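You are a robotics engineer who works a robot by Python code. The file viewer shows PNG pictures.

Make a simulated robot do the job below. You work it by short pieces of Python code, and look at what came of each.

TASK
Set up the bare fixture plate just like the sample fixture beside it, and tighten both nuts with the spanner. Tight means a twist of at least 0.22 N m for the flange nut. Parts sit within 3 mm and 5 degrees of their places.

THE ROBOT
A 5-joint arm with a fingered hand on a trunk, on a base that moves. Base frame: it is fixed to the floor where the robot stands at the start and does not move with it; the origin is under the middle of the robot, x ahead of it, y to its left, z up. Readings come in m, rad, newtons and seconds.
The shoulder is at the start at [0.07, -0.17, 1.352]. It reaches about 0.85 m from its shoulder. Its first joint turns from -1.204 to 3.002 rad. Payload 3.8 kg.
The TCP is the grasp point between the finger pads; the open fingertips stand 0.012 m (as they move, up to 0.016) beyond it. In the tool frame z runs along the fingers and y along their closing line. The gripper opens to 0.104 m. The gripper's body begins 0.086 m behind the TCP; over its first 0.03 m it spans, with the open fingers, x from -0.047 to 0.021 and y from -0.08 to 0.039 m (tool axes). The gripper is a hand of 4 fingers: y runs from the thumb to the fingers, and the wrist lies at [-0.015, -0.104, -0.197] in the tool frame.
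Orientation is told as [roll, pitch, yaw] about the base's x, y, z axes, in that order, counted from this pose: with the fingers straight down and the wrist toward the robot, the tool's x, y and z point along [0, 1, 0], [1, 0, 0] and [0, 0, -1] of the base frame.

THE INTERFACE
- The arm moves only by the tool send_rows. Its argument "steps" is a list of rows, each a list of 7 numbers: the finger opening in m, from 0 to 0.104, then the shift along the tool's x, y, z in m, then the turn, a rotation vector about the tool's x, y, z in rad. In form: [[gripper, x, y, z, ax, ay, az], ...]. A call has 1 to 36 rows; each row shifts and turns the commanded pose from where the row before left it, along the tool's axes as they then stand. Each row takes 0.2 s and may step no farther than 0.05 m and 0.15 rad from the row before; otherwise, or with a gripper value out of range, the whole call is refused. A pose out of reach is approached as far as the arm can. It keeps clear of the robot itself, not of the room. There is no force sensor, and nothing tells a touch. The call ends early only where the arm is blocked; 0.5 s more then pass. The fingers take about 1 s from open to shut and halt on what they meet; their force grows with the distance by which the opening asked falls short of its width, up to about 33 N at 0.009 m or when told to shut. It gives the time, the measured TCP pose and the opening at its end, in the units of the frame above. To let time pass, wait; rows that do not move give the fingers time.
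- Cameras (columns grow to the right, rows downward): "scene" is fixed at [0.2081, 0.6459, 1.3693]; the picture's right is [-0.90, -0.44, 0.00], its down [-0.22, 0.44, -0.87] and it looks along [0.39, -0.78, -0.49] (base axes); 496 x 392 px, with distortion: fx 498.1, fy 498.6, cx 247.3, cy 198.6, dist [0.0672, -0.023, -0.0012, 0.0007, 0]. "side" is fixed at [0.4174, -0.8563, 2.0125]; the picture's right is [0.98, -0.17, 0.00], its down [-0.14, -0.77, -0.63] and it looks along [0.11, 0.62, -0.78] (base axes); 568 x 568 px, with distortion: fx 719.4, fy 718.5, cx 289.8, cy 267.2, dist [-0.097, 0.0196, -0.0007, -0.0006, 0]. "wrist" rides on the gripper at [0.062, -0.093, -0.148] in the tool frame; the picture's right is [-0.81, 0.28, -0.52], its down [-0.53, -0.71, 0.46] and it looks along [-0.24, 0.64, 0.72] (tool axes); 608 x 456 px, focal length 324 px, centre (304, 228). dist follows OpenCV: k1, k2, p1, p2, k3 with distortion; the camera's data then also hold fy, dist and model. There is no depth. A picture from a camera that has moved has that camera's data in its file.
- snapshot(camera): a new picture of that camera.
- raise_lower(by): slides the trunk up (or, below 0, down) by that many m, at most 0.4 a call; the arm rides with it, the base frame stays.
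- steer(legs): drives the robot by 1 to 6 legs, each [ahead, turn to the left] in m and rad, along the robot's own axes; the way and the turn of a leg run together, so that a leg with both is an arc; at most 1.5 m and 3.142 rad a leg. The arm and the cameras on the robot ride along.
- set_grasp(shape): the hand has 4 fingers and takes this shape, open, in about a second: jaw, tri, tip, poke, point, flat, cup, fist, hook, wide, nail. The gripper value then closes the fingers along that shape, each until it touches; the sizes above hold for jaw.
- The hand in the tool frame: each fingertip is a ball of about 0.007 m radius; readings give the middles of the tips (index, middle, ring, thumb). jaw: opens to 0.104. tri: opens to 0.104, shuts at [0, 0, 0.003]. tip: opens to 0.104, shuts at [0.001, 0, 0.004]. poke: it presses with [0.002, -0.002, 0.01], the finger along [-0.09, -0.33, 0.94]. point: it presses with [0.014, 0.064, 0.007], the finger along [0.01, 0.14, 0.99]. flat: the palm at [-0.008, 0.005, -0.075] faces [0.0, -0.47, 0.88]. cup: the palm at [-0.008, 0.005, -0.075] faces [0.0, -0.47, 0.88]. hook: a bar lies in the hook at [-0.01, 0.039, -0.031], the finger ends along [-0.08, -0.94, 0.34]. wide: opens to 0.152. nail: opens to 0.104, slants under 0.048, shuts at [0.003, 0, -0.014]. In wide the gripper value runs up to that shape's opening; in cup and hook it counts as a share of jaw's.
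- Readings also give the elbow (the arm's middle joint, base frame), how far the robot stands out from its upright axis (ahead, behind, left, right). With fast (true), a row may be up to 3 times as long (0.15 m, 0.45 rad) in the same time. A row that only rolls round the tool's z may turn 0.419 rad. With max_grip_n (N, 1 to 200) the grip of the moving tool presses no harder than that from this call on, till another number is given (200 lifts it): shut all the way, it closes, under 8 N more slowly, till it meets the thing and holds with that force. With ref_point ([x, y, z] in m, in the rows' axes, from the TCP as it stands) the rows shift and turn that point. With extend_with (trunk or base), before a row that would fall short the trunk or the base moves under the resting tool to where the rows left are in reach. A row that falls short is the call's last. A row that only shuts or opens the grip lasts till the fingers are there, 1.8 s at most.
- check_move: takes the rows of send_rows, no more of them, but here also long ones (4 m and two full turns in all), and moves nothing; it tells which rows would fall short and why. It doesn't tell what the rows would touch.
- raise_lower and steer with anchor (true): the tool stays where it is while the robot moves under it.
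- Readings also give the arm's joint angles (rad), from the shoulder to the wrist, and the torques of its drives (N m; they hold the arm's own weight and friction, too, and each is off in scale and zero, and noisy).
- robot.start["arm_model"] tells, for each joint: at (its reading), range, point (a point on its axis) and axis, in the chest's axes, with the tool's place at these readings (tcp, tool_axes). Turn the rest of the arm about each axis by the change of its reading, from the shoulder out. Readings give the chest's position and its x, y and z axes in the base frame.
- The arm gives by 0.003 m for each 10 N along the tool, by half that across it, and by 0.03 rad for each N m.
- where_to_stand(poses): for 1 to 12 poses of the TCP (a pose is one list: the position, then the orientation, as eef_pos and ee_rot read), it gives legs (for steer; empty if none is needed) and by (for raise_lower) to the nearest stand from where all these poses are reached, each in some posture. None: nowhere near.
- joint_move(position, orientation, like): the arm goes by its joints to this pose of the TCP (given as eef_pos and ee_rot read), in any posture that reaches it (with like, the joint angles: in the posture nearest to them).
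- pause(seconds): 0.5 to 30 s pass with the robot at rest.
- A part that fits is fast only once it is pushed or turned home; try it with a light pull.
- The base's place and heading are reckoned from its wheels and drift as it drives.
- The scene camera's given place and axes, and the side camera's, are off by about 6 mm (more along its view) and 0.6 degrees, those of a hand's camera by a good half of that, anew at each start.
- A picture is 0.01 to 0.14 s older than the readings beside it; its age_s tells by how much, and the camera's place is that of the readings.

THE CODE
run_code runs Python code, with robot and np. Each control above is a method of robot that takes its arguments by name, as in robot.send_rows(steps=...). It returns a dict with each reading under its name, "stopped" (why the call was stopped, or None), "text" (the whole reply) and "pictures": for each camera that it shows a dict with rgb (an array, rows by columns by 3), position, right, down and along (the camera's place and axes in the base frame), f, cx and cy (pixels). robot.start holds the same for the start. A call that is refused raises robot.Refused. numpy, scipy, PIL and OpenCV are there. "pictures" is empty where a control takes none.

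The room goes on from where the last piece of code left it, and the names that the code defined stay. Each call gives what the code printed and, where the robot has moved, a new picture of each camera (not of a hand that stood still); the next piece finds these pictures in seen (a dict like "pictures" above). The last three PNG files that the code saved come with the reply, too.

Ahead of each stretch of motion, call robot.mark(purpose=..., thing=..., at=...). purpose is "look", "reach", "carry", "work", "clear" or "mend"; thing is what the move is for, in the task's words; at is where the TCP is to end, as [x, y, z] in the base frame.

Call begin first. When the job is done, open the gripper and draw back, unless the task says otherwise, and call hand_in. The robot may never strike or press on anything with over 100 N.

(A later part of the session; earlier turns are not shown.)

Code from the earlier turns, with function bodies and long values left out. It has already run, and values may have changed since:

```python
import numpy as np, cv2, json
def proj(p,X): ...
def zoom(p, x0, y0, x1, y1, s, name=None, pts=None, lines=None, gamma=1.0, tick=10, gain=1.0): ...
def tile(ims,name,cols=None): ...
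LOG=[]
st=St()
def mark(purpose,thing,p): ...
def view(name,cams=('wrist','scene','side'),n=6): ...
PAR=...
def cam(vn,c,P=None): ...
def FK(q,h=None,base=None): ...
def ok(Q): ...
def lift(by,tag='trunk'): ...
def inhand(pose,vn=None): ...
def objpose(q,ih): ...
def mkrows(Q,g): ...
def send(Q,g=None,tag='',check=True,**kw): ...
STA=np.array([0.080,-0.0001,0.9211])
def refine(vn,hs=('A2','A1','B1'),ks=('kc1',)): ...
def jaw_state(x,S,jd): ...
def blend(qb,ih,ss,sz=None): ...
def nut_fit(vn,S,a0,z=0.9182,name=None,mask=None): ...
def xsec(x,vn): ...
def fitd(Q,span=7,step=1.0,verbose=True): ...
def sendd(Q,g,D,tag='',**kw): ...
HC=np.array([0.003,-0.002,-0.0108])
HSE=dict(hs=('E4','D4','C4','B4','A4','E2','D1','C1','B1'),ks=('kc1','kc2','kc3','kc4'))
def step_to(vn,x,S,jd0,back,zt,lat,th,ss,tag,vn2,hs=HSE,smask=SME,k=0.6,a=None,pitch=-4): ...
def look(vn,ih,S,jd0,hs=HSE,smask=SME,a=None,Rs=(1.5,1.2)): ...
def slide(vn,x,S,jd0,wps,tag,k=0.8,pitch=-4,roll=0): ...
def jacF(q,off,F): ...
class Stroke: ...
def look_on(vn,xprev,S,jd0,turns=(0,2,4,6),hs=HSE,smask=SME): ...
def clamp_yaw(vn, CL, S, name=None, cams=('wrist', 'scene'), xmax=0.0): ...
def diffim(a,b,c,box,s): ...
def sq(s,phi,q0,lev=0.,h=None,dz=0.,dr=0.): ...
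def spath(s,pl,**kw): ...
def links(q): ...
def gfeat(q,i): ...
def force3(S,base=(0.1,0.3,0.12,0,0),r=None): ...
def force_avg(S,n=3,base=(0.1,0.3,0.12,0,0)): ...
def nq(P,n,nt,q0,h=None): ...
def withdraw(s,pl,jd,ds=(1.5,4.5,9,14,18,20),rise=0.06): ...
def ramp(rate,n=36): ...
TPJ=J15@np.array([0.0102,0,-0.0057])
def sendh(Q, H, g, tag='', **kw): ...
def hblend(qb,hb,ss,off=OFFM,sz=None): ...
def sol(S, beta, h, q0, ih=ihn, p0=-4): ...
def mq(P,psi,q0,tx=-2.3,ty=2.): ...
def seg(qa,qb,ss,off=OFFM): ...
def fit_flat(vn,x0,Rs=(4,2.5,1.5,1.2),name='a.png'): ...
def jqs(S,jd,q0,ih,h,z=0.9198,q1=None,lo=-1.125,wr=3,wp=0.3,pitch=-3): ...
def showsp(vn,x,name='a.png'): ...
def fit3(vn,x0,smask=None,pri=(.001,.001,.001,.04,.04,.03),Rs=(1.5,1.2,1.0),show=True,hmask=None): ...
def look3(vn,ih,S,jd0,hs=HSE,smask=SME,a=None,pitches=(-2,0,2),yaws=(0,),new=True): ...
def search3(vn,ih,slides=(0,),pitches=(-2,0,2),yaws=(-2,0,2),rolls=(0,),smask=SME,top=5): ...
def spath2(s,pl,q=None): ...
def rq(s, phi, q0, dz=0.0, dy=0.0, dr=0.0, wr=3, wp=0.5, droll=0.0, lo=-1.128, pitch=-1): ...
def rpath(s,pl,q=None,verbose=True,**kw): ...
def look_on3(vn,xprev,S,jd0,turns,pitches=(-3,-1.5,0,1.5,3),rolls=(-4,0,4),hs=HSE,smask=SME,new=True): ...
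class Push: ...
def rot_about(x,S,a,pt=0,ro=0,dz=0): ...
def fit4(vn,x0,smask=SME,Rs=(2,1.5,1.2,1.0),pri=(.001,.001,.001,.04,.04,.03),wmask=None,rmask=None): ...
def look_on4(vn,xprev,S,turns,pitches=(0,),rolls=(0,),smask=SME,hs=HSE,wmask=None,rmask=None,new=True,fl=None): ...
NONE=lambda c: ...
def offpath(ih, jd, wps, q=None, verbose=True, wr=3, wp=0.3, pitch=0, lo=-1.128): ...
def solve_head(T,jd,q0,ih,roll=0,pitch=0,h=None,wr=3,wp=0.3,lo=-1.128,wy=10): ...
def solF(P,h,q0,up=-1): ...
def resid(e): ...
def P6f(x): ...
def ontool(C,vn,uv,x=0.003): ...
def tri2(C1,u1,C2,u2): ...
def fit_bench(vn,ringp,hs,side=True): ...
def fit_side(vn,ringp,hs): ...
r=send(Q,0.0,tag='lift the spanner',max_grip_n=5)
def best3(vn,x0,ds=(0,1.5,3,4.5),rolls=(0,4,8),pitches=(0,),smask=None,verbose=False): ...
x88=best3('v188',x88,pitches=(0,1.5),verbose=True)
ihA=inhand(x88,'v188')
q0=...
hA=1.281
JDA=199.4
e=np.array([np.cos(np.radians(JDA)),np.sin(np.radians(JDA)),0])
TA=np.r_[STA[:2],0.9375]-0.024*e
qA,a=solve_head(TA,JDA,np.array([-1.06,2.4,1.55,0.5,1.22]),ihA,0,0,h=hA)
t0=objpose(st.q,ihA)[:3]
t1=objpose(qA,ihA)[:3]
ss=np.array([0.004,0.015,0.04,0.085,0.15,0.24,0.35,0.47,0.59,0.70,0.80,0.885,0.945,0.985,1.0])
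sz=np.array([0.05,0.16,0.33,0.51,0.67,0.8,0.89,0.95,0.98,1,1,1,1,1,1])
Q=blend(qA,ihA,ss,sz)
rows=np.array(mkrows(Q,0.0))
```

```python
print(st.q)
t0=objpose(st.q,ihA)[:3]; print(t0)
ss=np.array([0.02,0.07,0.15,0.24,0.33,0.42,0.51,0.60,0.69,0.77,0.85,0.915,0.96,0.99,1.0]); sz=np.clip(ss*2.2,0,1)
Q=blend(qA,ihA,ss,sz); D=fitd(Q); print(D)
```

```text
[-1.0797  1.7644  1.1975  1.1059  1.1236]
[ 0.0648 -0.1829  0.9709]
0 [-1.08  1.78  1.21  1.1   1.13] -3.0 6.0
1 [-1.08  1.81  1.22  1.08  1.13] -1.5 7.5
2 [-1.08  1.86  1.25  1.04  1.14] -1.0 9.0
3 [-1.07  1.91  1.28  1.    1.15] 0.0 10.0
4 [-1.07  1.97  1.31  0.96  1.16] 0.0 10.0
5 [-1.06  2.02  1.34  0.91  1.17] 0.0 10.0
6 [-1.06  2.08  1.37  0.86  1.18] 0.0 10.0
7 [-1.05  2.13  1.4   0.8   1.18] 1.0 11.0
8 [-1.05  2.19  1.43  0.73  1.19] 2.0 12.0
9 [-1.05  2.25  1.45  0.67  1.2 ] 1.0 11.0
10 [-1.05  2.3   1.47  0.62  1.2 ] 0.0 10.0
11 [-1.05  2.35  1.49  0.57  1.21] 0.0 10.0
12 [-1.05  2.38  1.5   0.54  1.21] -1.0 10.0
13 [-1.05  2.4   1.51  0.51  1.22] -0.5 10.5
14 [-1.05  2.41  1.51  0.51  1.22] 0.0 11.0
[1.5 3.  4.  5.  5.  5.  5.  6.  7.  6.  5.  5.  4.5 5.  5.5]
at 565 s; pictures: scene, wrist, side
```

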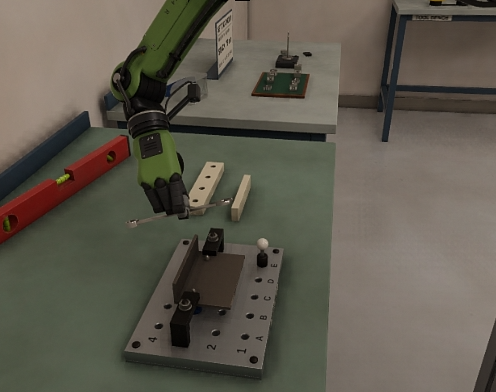

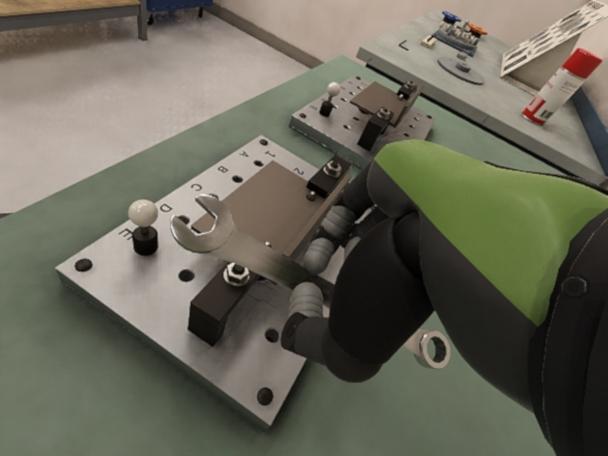

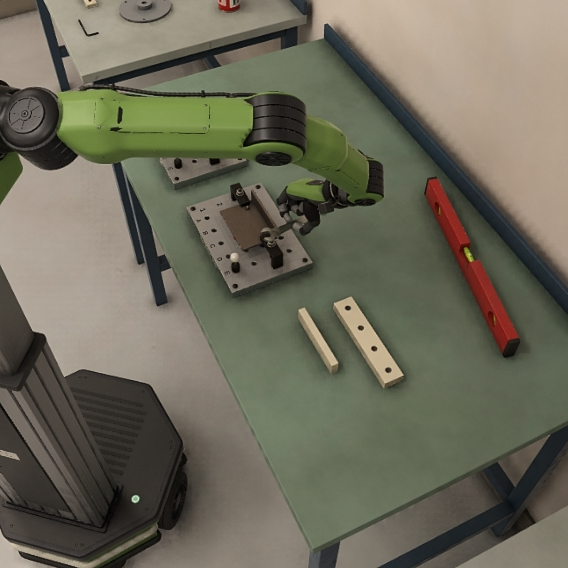

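```python
D=np.array([2,3.5,4.5,5,5,5,5.3,5.6,5.8,5.6,5.3,5,5,5,5])
r=sendd(Q,0.0,D,tag='to nut A'); print(r['fingertips'])
view('v189')
print([k for k in PAR if not k.startswith('Dv')])
```

```text
[to nut A] t=568.3 stop=None eef=[0.5599, 0.3187, 0.9856] open=0.007 dq=[ 0.0069 -0.0024 -0.0063  0.0121  0.0002] chest=[0.0162, 0.0044, 1.3284] odo=[0.0198, 0.0046, 1.198]
   reached-planned mm [1.8 0.9 3.6] trunk 1.3284 dq [ 0.007 -0.002 -0.006  0.012  0.   ]
sync: reported-projected [ 0.1  0.  -0.1  0.1 -0.   0. ] projected-read [-0.2 -0.8 -0.9 -1.5  2.9  1. ]
[[0.0043, 0.0098, -0.0127], [-0.0094, -0.0026, -0.0569], [-0.0248, -0.0052, -0.0637], [0.0023, -0.0124, -0.0148]]
['side', 'scene', 'mount', 'zp', 'S0', 'S1', 'qoff', 'hoff', 'Lball', 'Lred', 'Lb1tip', 'Lb1', 'Lb2tip', 'Lb2', 'Lrk1', 'Lrk2', 'Lrk3', 'Lrk2b', 'Lc1h', 'Lc1a', 'Lc1b', 'Lc1c', 'Lc1d', 'Lc2h', 'Lc2a', 'Lc2b', 'Lc2c', 'Lc2d', 'Lwb1', 'Lwb2', 'LbrA', 'LbrE', 'LbrwA', 'LbrwE', 'LbrhA', 'LbrhE', 'Lnut1', 'Lnut2', 'LstA', 'LstE', 'S2', 'S3', 'S4', 'Lkc1', 'Lkc2', 'Lkc3', 'Lkc4', 'Lks3', 'S5', 'S6', 'S7', 'LsE4']
at 568 s; pictures: scene, wrist, side
```

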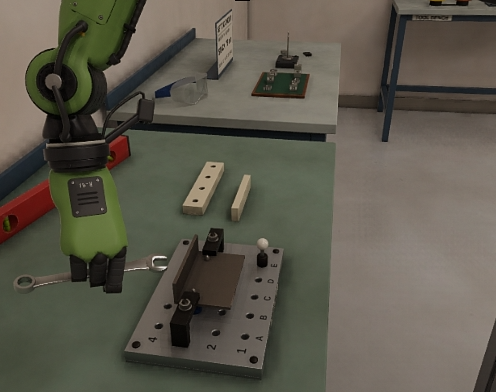

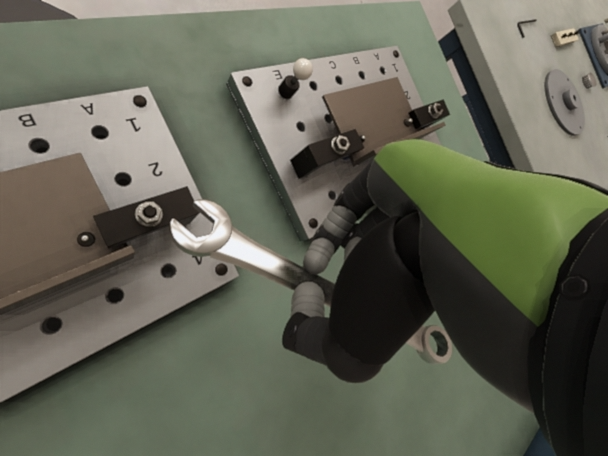

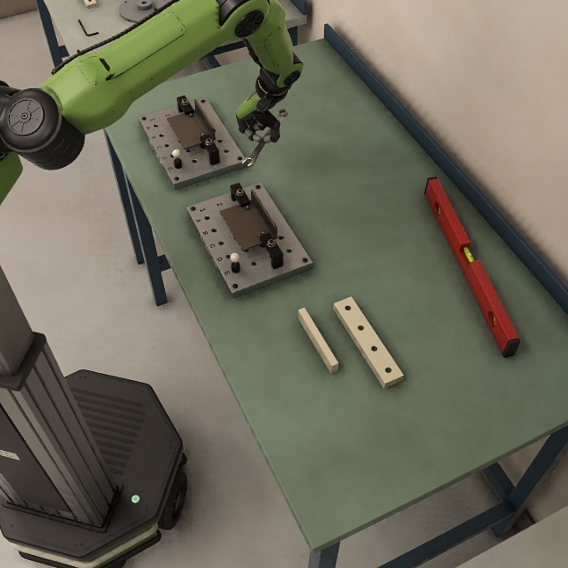

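```python
C=cam('v189','wrist'); print({k:(PAR['L'+k].round(3).tolist(),proj(C,PAR['L'+k])[0].round().tolist()) for k in ('kc1','kc2','kc3','kc4','ks3')})
HSA=dict(hs=('A4','B4','C4','A2','A1','B1'),ks=('kc1','kc2','kc3','kc4'))
refine('v189',**HSA)
x89=search3('v189',ihA,slides=(0,),pitches=(-2,0,2,4,6),yaws=(-2,0,2),rolls=(-4,0,4,8),smask=None,top=6); x89=best3('v189',x89,ds=(-1.5,0,1.5),rolls=(0,)); showsp('v189',x89); print(jaw_state(x89,STA,JDA))
for a0 in (46,49,52): _=nut_fit('v189',STA,a0)
```

```text
{'kc1': ([-0.018, 0.038, 0.871], [141.0, 102.0]), 'kc2': ([0.138, 0.038, 0.871], [222.0, 270.0]), 'kc3': ([0.138, -0.198, 0.871], [-212.0, 489.0]), 'kc4': ([-0.018, -0.198, 0.871], [-380.0, 199.0]), 'ks3': ([0.138, 0.142, 0.871], [314.0, 224.0])}
{'A4': ((-0.7, -0.41), True), 'B4': ((-0.49, -0.26), True), 'C4': ((-0.28, -0.54), True), 'A2': ((-0.76, -0.5), True), 'A1': ((-0.77, -0.51), True), 'B1': ((-0.75, -0.49), True), 'kc1': ((-0.89, -0.63), True), 'kc2': ((-1.11, -0.67), True)}
D [ 0.0005  0.0002  0.0001  0.0009 -0.0016 -0.0016]
v189 res 0.29 n 275 [0.1067 0.0086 0.9875]
   r 62.2 centre-mid y 1.3 z 4.5 | pitch -4.9 roll -5.5 yaw -2.0| idx edge-ball [-3.3  2.8] thumb edge-ball [5.8 6.2] sep 22.4
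v189 res 0.28 n 275 [0.1067 0.0086 0.9875]
   r 62.2 centre-mid y 1.3 z 4.5 | pitch -4.9 roll -5.4 yaw -2.0| idx edge-ball [-3.3  2.8] thumb edge-ball [5.8 6.2] sep 22.4
back 28.9 lat(centre) 1.4 lat(tips) 1.7 | yaw err 1.9 pitch -11.6 roll 9.6 | tip bottoms 981.0 978.8 centre bottom 982.0
v189 nut offset [-0.21  0.31] flats 51.1 res 0.23
v189 nut offset [-0.22  0.29] flats 51.7 res 0.24
v189 nut offset [-0.2   0.34] flats 50.4 res 0.20
at 568 s; pictures: a.png
```

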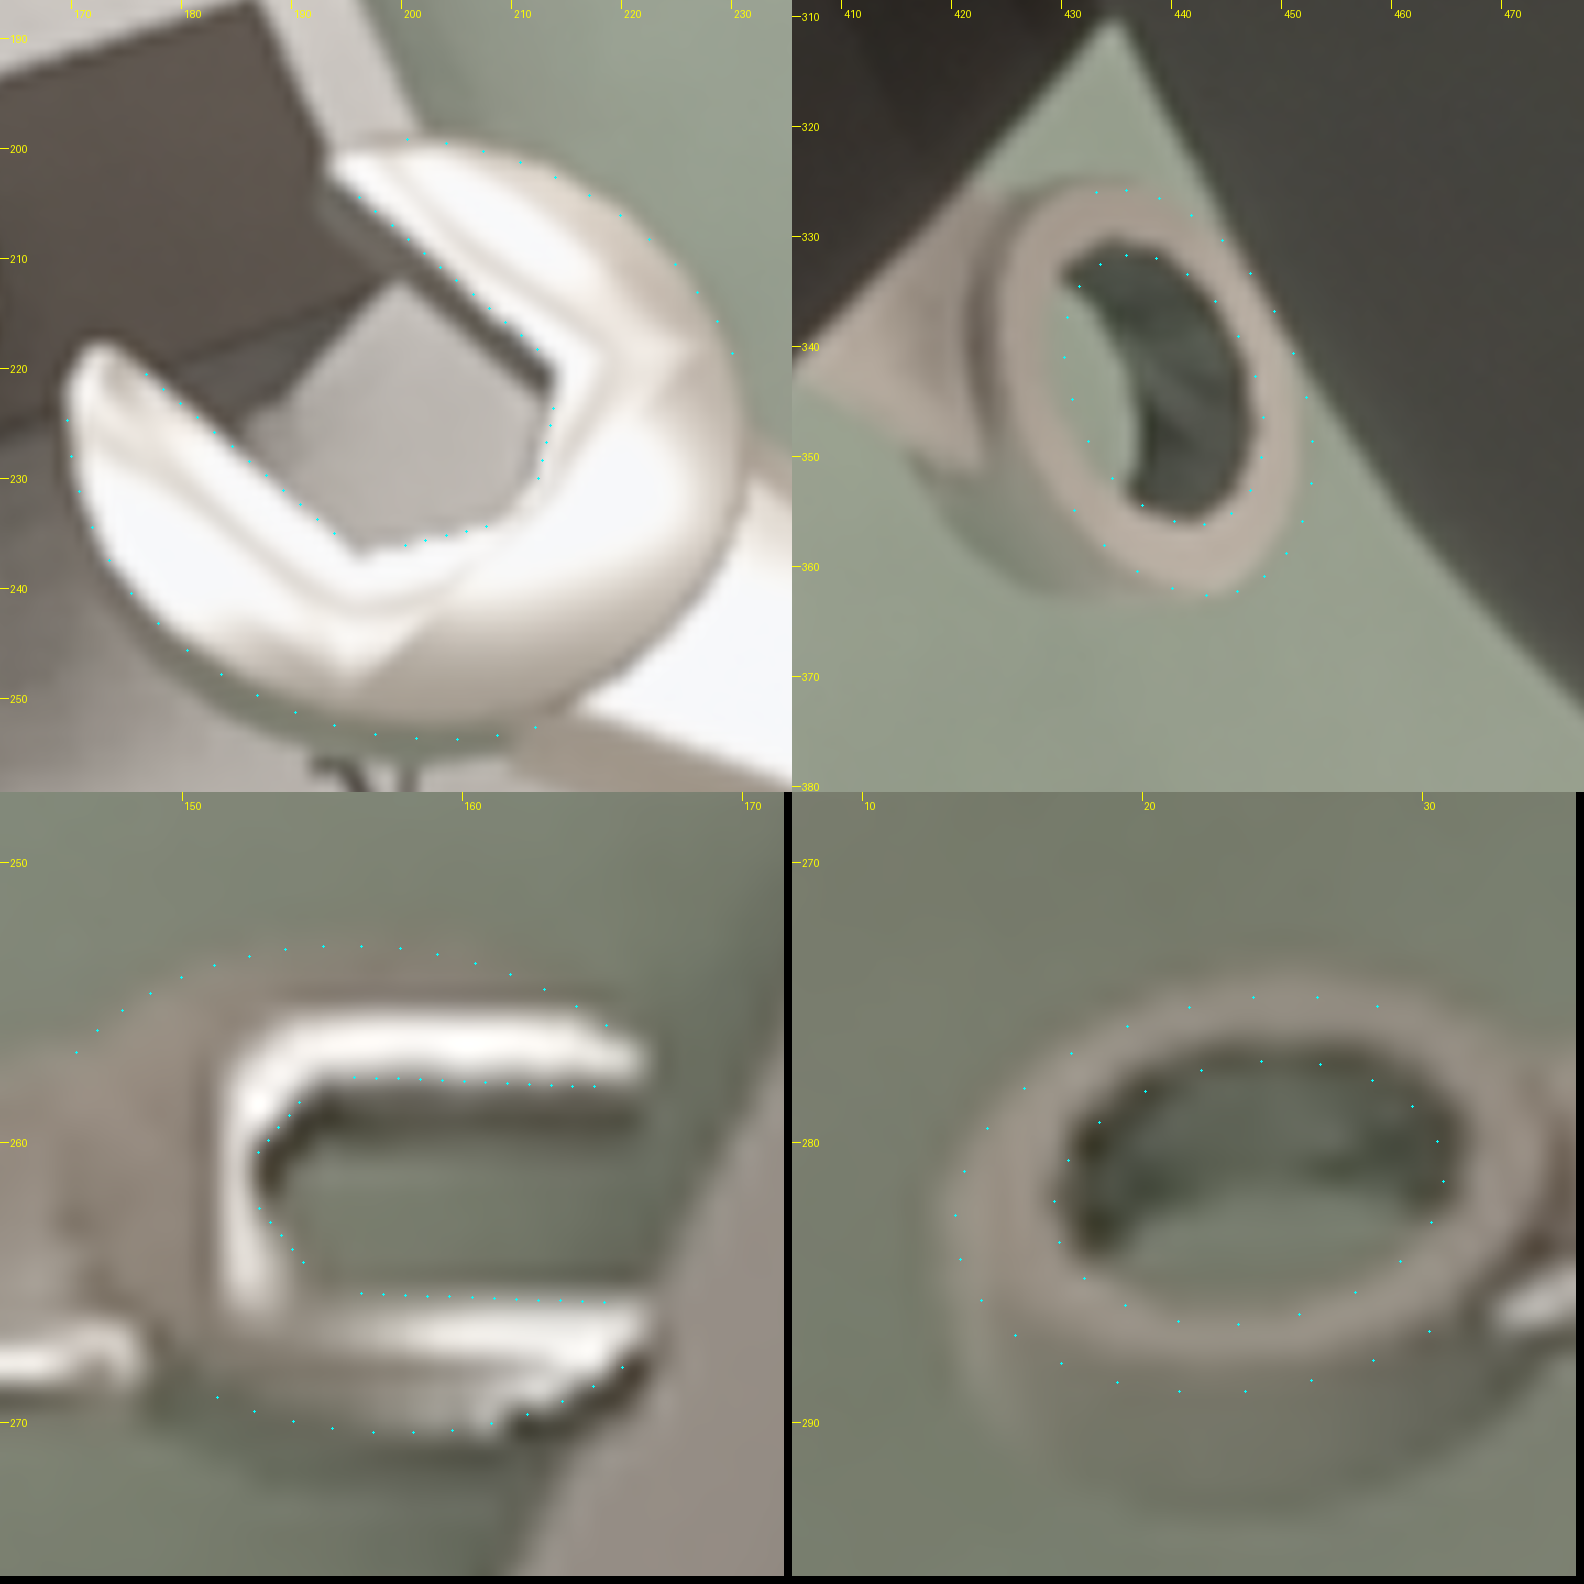

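```python
ihA=inhand(x89,'v189'); JDA=200.8
for h in (1.245,1.255,1.265):
    q=np.array([-0.95,2.3,1.5,0.6,1.25]); o=[]
    for jd,ro in ((JDA,1),(193,0),(183,-2),(170,-3),(160,-3),(150,-3),(145,-3)):
        q,a=solve_head(np.r_[STA[:2],0.9198],jd,q,ihA,ro,0,h=h); o.append('%5.1f/%4.1f'%(a[1],a[2]))
        if jd==JDA: q0=q.copy()
    e=np.array([np.cos(np.radians(JDA)),np.sin(np.radians(JDA)),0]); qq,a=solve_head(np.r_[STA[:2],0.9215]-0.015*e,JDA,q0,ihA,1,0,h=h)
    print('h',h,q0.round(2),'entry',a.round(1),'|',' '.join(o),q.round(2))
```

```text
h 1.245 [-0.93  2.26  1.62  0.53  1.12] entry [ -0.  -13.9   1.1] | -10.5/ 1.1  -8.3/ 0.1  -5.3/-2.0   0.8/-3.0   6.4/-3.0  12.7/-3.0  16.3/-3.0 [-0.84  1.82  1.59  0.45  1.81]
h 1.255 [-0.93  2.25  1.66  0.46  1.09] entry [ -0.  -16.7   1.2] | -13.1/ 1.1 -10.8/ 0.1  -7.7/-2.0  -1.6/-3.0   4.0/-3.0  10.2/-3.0  13.6/-3.0 [-0.86  1.83  1.61  0.39  1.78]
h 1.265 [-0.92  2.23  1.7   0.37  1.05] entry [ -0.  -20.    1.3] | -16.2/ 1.2 -13.6/ 0.1 -10.4/-1.9  -4.1/-3.0   1.5/-3.0   7.5/-3.0  10.8/-3.0 [-0.87  1.84  1.64  0.33  1.76]
at 568 s; pictures: none, as the robot has not moved
```

```python
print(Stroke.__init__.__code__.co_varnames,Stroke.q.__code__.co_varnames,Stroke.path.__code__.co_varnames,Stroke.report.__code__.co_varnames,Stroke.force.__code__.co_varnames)
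print(st.q,st.h,st.g, JDA, STA, TPJ, HC)
print(xsec(x89,'v189')); print(jaw_state(x89,STA,JDA))
from PIL import Image
tile([np.array(Image.fromarray(np.clip(cam('v189',c)['rgb'],0,255).astype(np.uint8))) for c in ('wrist','scene','side')],'a.png') if False else None
for c in ('wrist','scene','side'):
    im=Image.fromarray(np.clip(cam('v189',c)['rgb'],0,255).astype(np.uint8)); im=im.resize((im.width*2,im.height*2),Image.BICUBIC); im.save(c+'.png')
def hp(back,z,jd=JDA,S=STA): 
    e=np.array([np.cos(np.radians(jd)),np.sin(np.radians(jd)),0]); return np.r_[S[:2],z]-e*back/1000
for h in (1.245,1.24,1.235,1.23,1.22):
    q=np.array([-0.93,2.26,1.62,0.53,1.12]); print('h',h)
    for nm,T,jd,ro in (('hover',hp(25,0.935),JDA,0),('entry',hp(16.5,0.9185),JDA,0),('home',hp(0.9,0.9162),JDA,0),('jd180',hp(0.9,0.9155,180),180,-1),('jd170',hp(0.9,0.9155,170),170,-2),('jd160',hp(0.9,0.9155,160),160,-3),('jd150',hp(0.9,0.9155,150),150,-3),('jd140',hp(0.9,0.9155,140),140,-3)):
        q,a=solve_head(T,jd,q,ihA,ro,0,h=h); print('  ',nm,q.round(3),a.round(1))
```

```text
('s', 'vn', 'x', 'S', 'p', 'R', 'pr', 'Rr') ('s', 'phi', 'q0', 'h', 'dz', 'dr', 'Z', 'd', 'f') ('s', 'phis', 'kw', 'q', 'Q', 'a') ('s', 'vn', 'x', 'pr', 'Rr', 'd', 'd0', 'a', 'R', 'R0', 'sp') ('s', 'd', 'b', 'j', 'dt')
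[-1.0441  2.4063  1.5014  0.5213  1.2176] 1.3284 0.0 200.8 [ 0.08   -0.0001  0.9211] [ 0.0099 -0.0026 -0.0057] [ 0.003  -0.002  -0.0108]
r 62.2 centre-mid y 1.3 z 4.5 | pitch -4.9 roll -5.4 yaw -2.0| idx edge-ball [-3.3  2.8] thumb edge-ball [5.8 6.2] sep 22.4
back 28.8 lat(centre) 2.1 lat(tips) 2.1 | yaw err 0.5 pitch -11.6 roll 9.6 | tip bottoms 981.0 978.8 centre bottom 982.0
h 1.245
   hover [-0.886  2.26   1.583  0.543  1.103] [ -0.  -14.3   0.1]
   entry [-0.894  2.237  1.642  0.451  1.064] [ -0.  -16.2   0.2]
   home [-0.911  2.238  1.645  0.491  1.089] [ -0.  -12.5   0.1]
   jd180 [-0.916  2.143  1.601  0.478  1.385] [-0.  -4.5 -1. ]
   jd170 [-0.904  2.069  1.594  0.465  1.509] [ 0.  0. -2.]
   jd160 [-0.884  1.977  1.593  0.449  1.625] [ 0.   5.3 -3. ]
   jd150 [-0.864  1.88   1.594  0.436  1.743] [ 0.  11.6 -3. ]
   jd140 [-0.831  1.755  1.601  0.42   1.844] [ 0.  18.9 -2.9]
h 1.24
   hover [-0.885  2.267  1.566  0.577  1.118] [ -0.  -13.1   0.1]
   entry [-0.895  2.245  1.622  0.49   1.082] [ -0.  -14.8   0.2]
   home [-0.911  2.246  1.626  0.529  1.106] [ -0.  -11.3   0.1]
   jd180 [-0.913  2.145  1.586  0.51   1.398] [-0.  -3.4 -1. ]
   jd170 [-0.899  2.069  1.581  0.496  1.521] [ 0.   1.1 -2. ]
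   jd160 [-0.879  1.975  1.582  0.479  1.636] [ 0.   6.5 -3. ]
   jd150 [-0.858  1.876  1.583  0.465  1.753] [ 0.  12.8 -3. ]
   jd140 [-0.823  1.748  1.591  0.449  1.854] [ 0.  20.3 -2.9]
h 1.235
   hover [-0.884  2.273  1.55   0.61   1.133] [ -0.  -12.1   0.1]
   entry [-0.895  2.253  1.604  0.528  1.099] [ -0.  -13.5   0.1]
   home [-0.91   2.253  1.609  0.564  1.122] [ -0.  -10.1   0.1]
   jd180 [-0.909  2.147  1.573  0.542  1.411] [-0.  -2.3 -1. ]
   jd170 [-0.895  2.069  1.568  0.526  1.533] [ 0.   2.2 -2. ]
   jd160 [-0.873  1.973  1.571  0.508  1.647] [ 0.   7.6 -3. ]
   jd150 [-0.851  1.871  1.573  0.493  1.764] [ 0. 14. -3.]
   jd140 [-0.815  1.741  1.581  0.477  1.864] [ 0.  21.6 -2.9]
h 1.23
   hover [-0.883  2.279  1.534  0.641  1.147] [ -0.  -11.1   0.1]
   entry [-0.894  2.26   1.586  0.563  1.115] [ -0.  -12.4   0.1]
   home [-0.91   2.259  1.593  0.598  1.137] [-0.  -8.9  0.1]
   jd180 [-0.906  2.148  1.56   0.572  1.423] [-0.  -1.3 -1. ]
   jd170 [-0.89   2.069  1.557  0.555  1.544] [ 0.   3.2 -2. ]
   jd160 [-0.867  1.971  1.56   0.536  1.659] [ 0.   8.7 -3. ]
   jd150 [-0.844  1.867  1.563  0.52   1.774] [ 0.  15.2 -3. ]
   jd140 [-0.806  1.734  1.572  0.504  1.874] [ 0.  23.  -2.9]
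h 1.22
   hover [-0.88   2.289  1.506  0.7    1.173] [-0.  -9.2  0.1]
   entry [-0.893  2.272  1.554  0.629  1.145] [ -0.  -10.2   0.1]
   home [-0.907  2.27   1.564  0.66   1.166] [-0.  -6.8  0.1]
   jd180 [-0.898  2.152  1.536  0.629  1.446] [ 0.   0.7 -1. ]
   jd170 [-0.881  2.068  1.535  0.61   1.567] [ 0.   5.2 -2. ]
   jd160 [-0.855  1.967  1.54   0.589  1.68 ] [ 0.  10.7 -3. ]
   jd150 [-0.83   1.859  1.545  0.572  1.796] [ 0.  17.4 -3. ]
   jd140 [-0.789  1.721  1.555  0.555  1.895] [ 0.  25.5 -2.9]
at 568 s; pictures: wrist.png, scene.png, side.png
```

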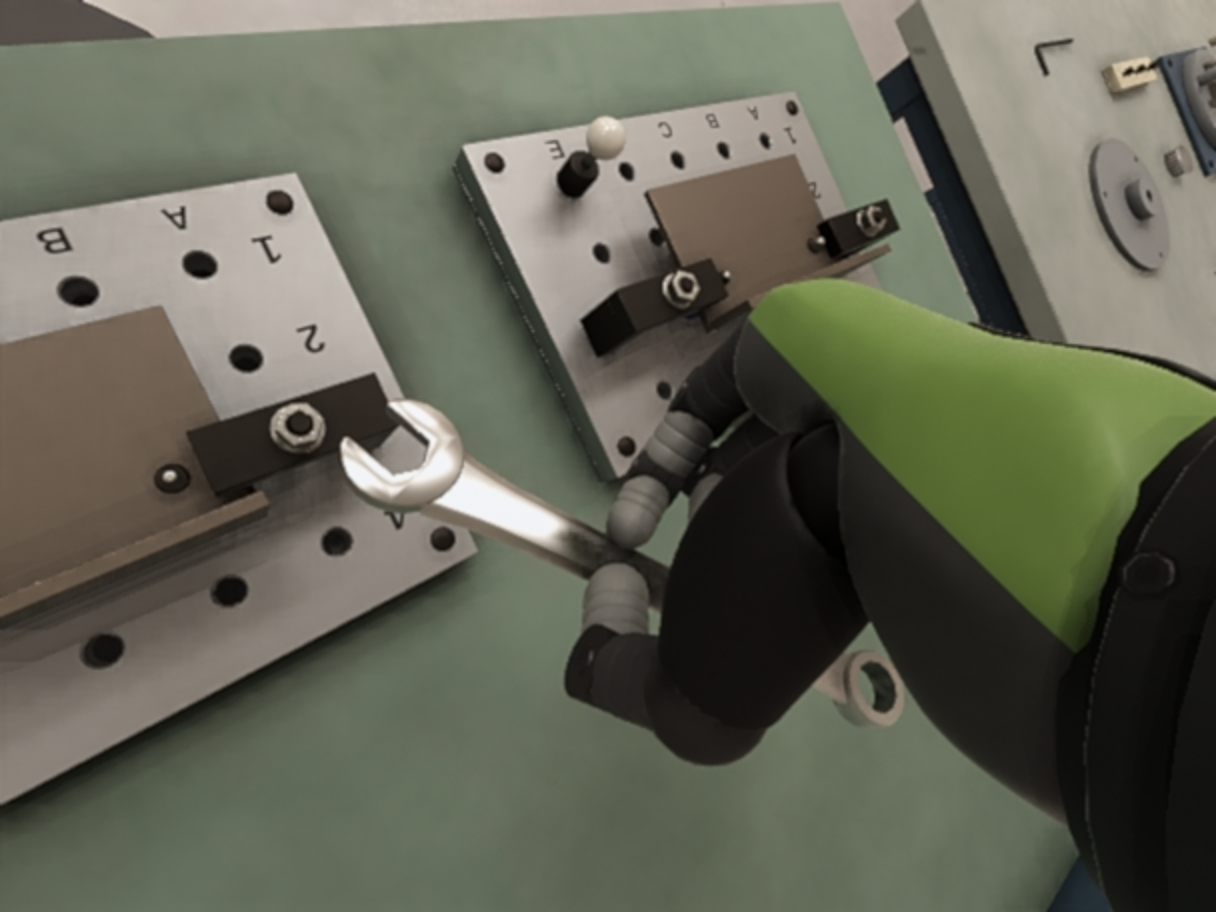

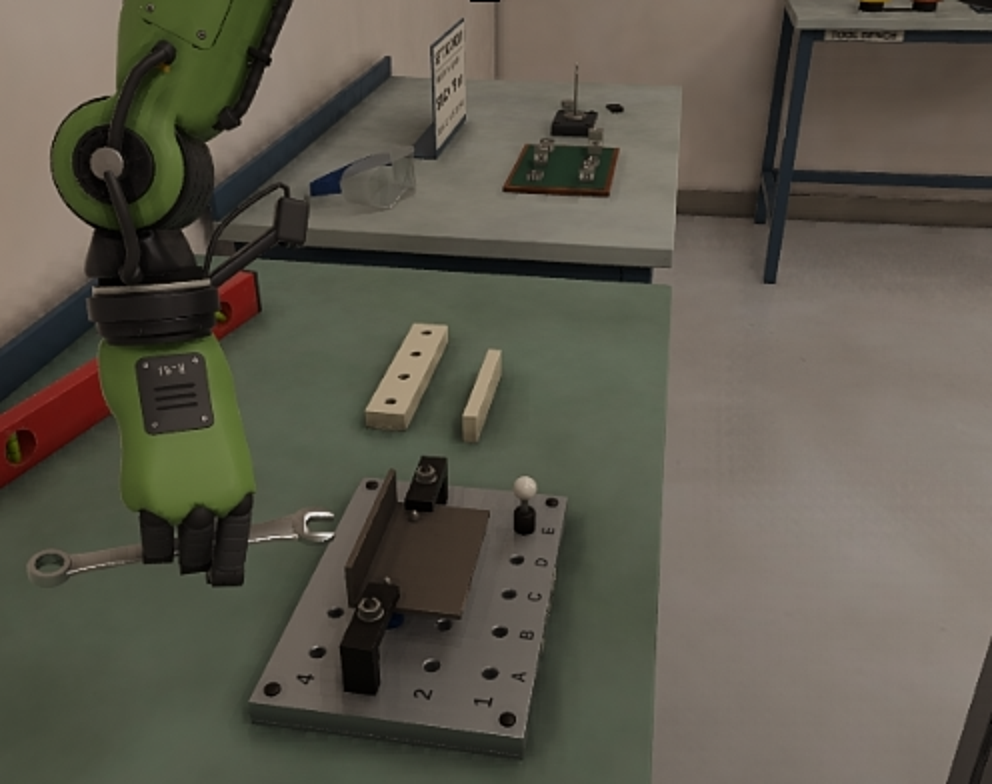

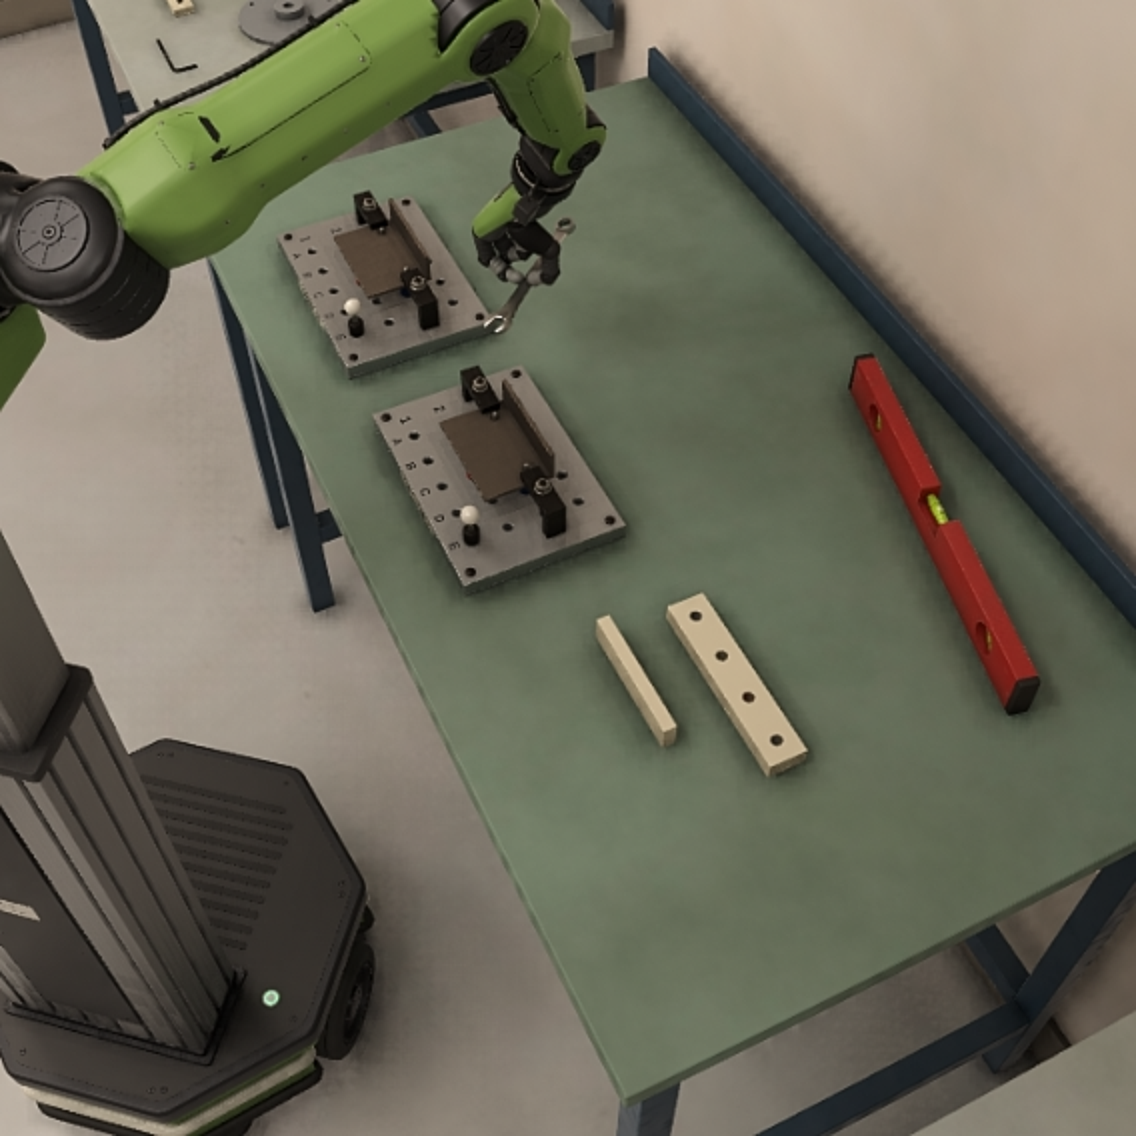

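```python
H=1.235
qh,a=solve_head(hp(25,0.937),JDA,np.array([-0.884,2.273,1.55,0.61,1.133]),ihA,0.5,0,h=H); print(qh,a)
Q=blend(qh,ihA,[0.15,0.45,0.8,1.0]); print(Q.round(3)); print(ok(Q))
for q in Q: print(objpose(q,ihA).round(4))
mark('carry','spanner to the nut at A3',FK(qh,H)[0])
send(Q,0.0,tag='level for A')
lift(H-st.h)
print(jaw_state(objpose(st.q,ihA),STA,JDA))
x90=look3('v190',ihA,STA,JDA,hs=HSA,smask=None,a=51)
print(xsec(x90,'v190'))
```

```text
[-0.8911  2.2842  1.5361  0.6301  1.1487] [ -0.     -11.1972   0.6059]
[[-1.022  2.389  1.508  0.537  1.208]
 [-0.976  2.354  1.519  0.568  1.187]
 [-0.922  2.31   1.531  0.607  1.163]
 [-0.891  2.284  1.536  0.63   1.149]]
every row is in reach
[ 0.1063  0.0077  0.9933 -0.0709 -0.2373 -2.5225]
[ 0.1052  0.0081  1.0064 -0.0285 -0.2191 -2.5217]
[ 0.1041  0.0085  1.0217  0.0259 -0.1983 -2.5197]
[ 0.1034  0.0088  1.0304  0.0593 -0.1865 -2.5178]
[level for A] t=569.4 stop=None eef=[0.5546, 0.3188, 1.0313] open=0.007 dq=[ 0.0031  0.0008 -0.0001  0.0049 -0.0017] chest=[0.0161, 0.0043, 1.3284] odo=[0.0198, 0.0046, 1.198]
   reached-planned mm [-0.4  0.7  1.5]
[trunk] t=571.1 stop=None eef=[0.5551, 0.3202, 0.9391] open=0.0075 dq=[ 0.0011  0.0038  0.0019 -0.0001  0.0013] chest=[0.0163, 0.0054, 1.2353] odo=[0.0198, 0.0046, 1.198]
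[-0.687, 0.253]
sync: reported-projected [-0. -0.  0. -0. -0. -0.] projected-read [-0.9 -0.5 -0.9  2.2 -0.7 -1.9]
back 25.0 lat(centre) -0.3 lat(tips) -0.3 | yaw err 0.0 pitch -11.2 roll 0.5 | tip bottoms 929.7 929.6 centre bottom 931.6
D [ 0.0002  0.0001  0.0004  0.     -0.0006 -0.0003]
rigid : back 25.8 lat(centre) -1.1 lat(tips) -1.0 | yaw err 0.2 pitch -11.2 roll 0.7 | tip bottoms 930.9 930.8 centre bottom 932.8
v190 res 0.47 n 262 [0.102 0.012 0.934]
   r 61.9 centre-mid y 3.2 z 7.5 | pitch -6.5 roll -12.4 yaw -0.8| idx edge-ball [-1.7  5.5] thumb edge-ball [8.1 9.5] sep 22.9
fitted: back 25.6 lat(centre) -3.9 lat(tips) -4.1 | yaw err -0.8 pitch -11.1 roll -6.5 | tip bottoms 925.8 927.3 centre bottom 928.5
r 61.9 centre-mid y 3.2 z 7.5 | pitch -6.5 roll -12.4 yaw -0.8| idx edge-ball [-1.7  5.5] thumb edge-ball [8.1 9.5] sep 22.9
at 571 s; pictures: scene, wrist, side, a.png
```

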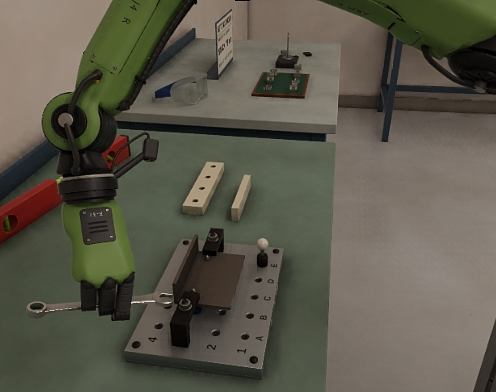

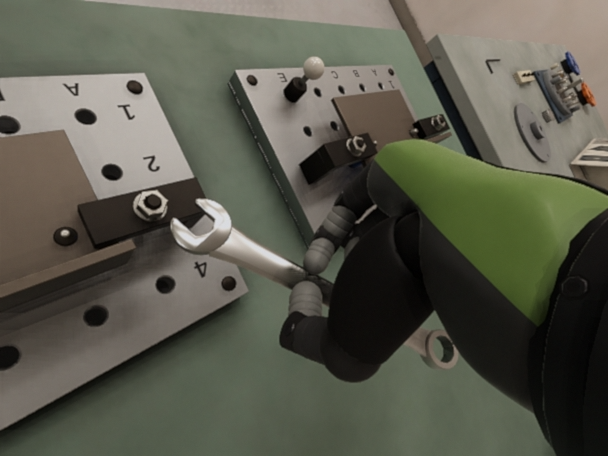

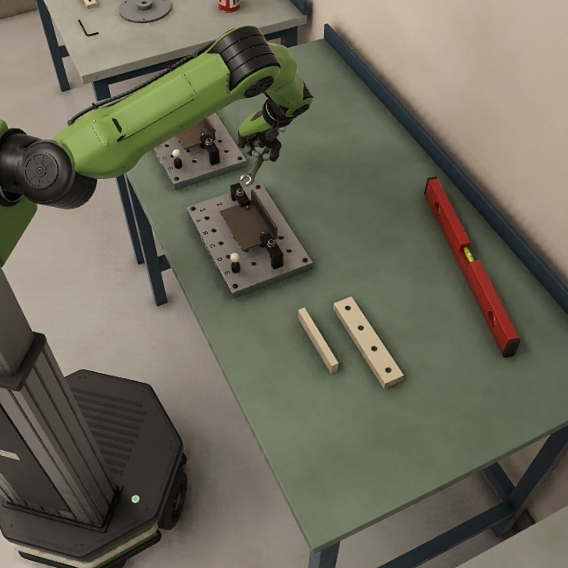

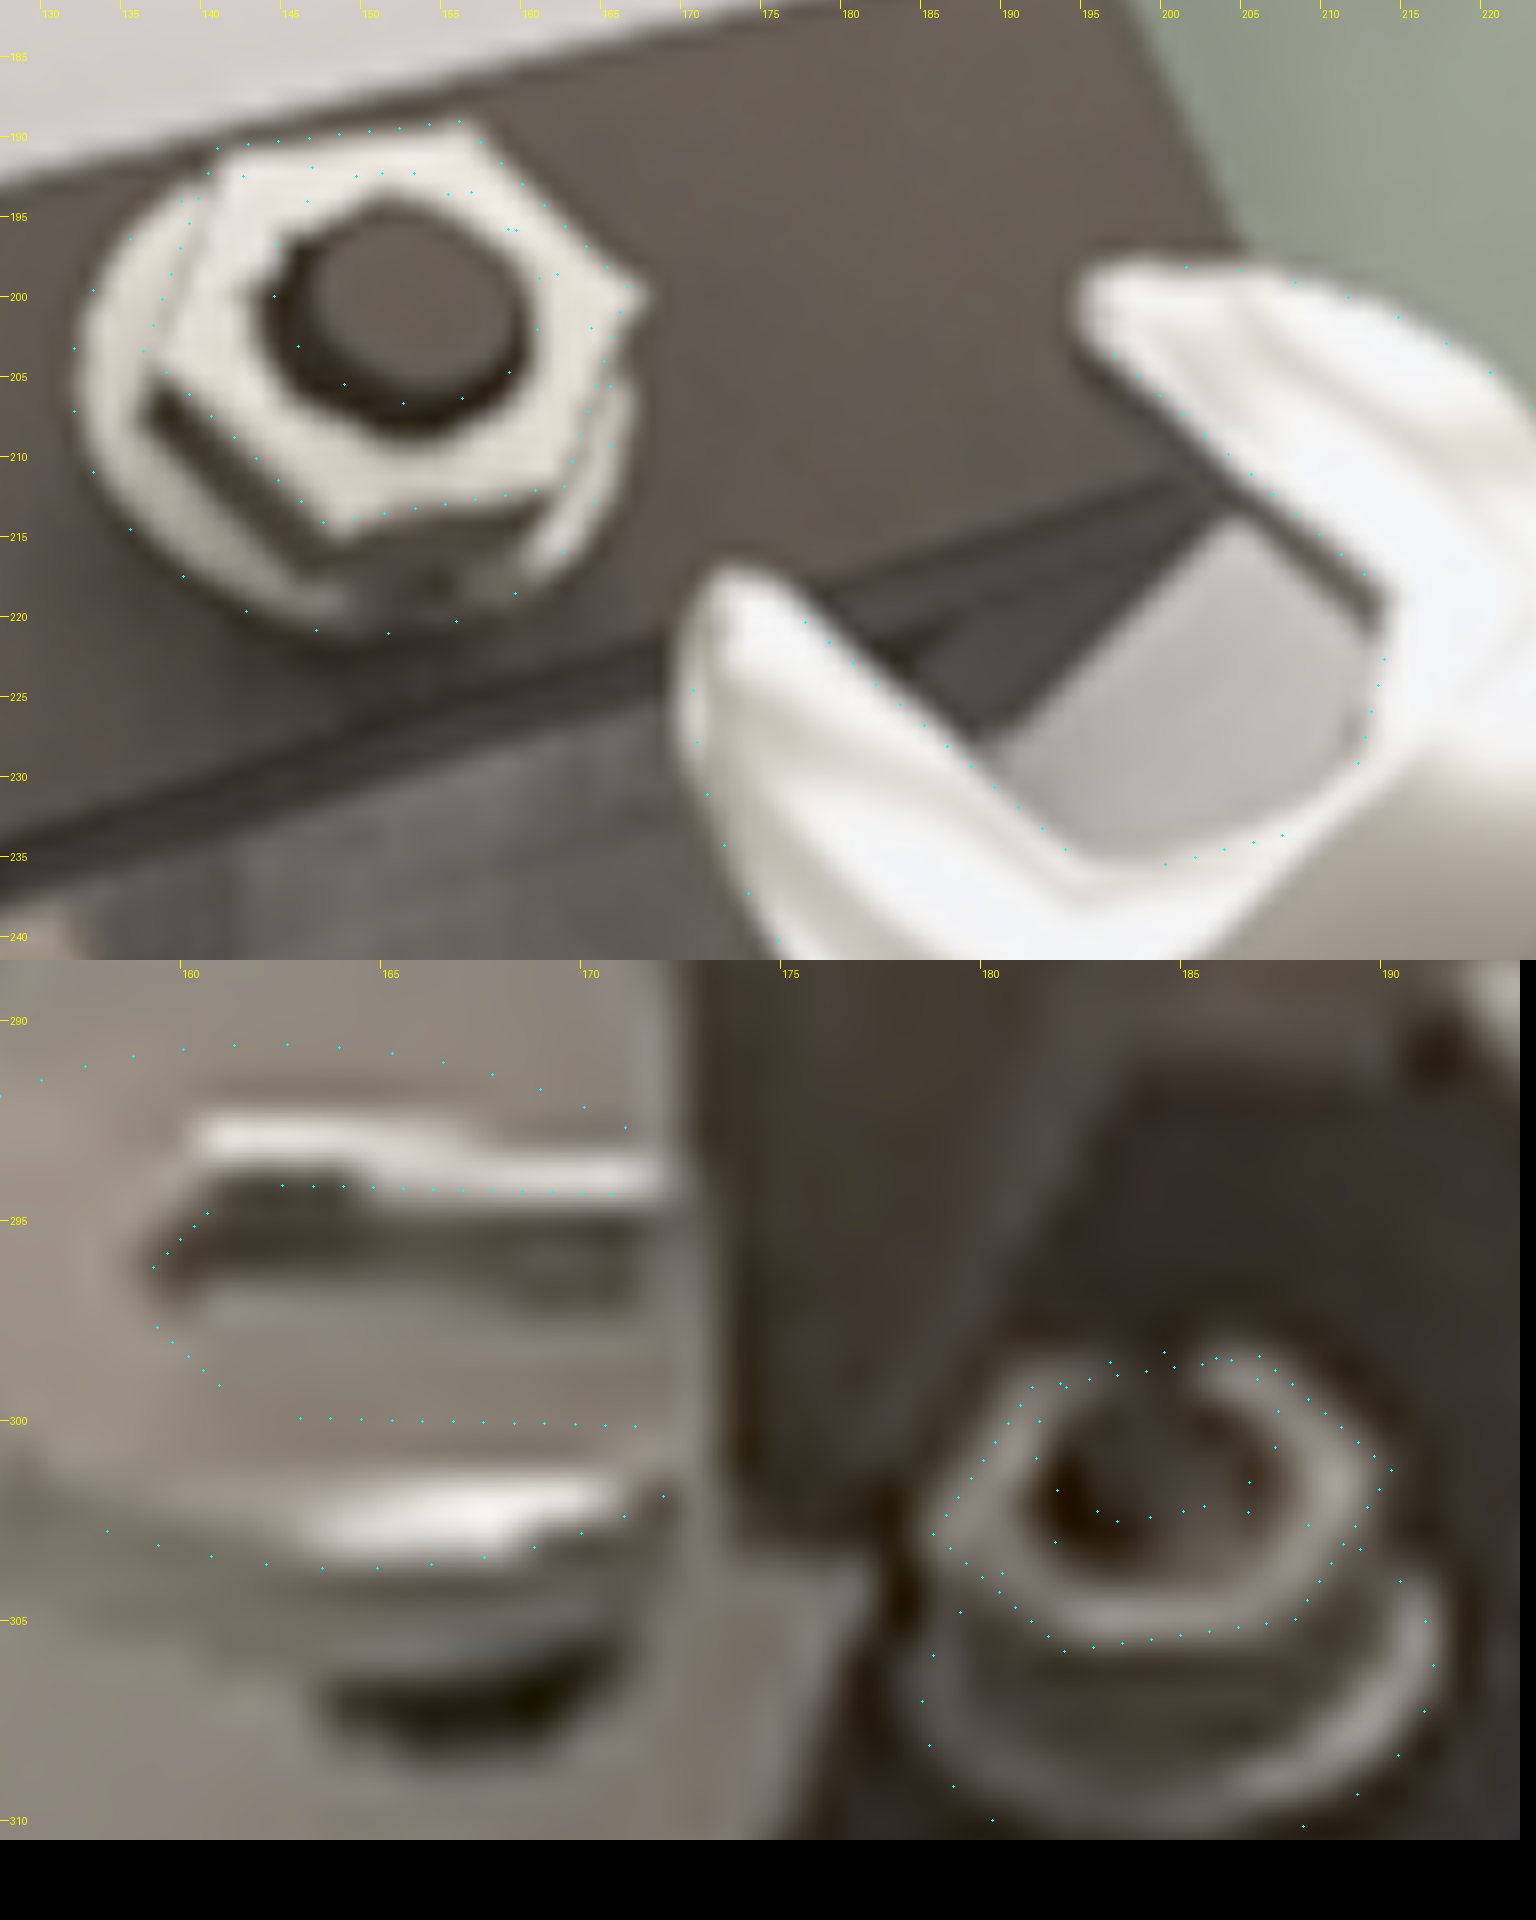

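```python
ims=[]
for vn in ('v189','v190'):
    C=cam(vn,'wrist'); ims+= [zoom(C,160,190,250,270,7,gamma=.8),zoom(C,270,230,360,310,7,gamma=.6),zoom(C,395,310,485,390,7,gamma=.7)]
tile(ims,'b.png',3)
x90b=best3('v190',x90,ds=(0,1.5,3,4.5),rolls=(0,4,8),verbose=True); print(jaw_state(x90b,STA,JDA)); showsp('v190',x90b)
print(st.r['fingertips'],[ (e['tag'],e['fingertips'][0],e['fingertips'][3],e['opening']) for e in LOG[-4:]])
```

```text
0.046 res 0.41 n 272 r 61.9 centre-mid y 1.6 z 6.1 | pitch -7.7 roll -12.5 yaw 0.6| idx edge-ball [-3.3  4. ] thumb edge-ball [6.5 8.1] sep 22.9
0.049 res 0.40 n 271 r 62.0 centre-mid y 1.5 z 6.0 | pitch -7.8 roll -12.3 yaw 0.7| idx edge-ball [-3.4  4. ] thumb edge-ball [6.4 8. ] sep 22.9
0.053 res 0.37 n 264 r 62.1 centre-mid y 1.5 z 5.9 | pitch -7.7 roll -11.8 yaw 0.6| idx edge-ball [-3.4  4. ] thumb edge-ball [6.3 7.9] sep 22.9
0.070 res 0.37 n 261 r 62.4 centre-mid y 1.2 z 5.6 | pitch -7.7 roll -10.7 yaw 0.7| idx edge-ball [-3.7  3.8] thumb edge-ball [6.  7.4] sep 22.9
0.083 res 0.37 n 257 r 62.4 centre-mid y 1.1 z 5.6 | pitch -7.6 roll -10.2 yaw 0.7| idx edge-ball [-3.8  3.8] thumb edge-ball [6.  7.3] sep 22.9
v190 res 0.47 n 275 [0.1017 0.0118 0.9341]
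   r 62.3 centre-mid y 1.4 z 5.8 | pitch -7.9 roll -12.2 yaw 0.8| idx edge-ball [-3.5  3.8] thumb edge-ball [6.3 7.8] sep 22.9
back 25.4 lat(centre) -3.9 lat(tips) -4.3 | yaw err -2.3 pitch -12.7 roll -6.9 | tip bottoms 925.5 927.1 centre bottom 928.5
[[0.005, 0.0102, -0.0139], [-0.0094, -0.0026, -0.0569], [-0.0248, -0.0052, -0.0637], [0.0026, -0.0125, -0.0151]] [('to nut A', [0.0042, 0.0102, -0.014], [0.0031, -0.0134, -0.0149], 0.0073), ('to nut A', [0.0043, 0.0098, -0.0127], [0.0023, -0.0124, -0.0148], 0.007), ('level for A', [0.0043, 0.0098, -0.0127], [0.0023, -0.0124, -0.0148], 0.007), ('trunk', [0.005, 0.0102, -0.0139], [0.0026, -0.0125, -0.0151], 0.0075)]
at 571 s; pictures: b.png, a.png
```

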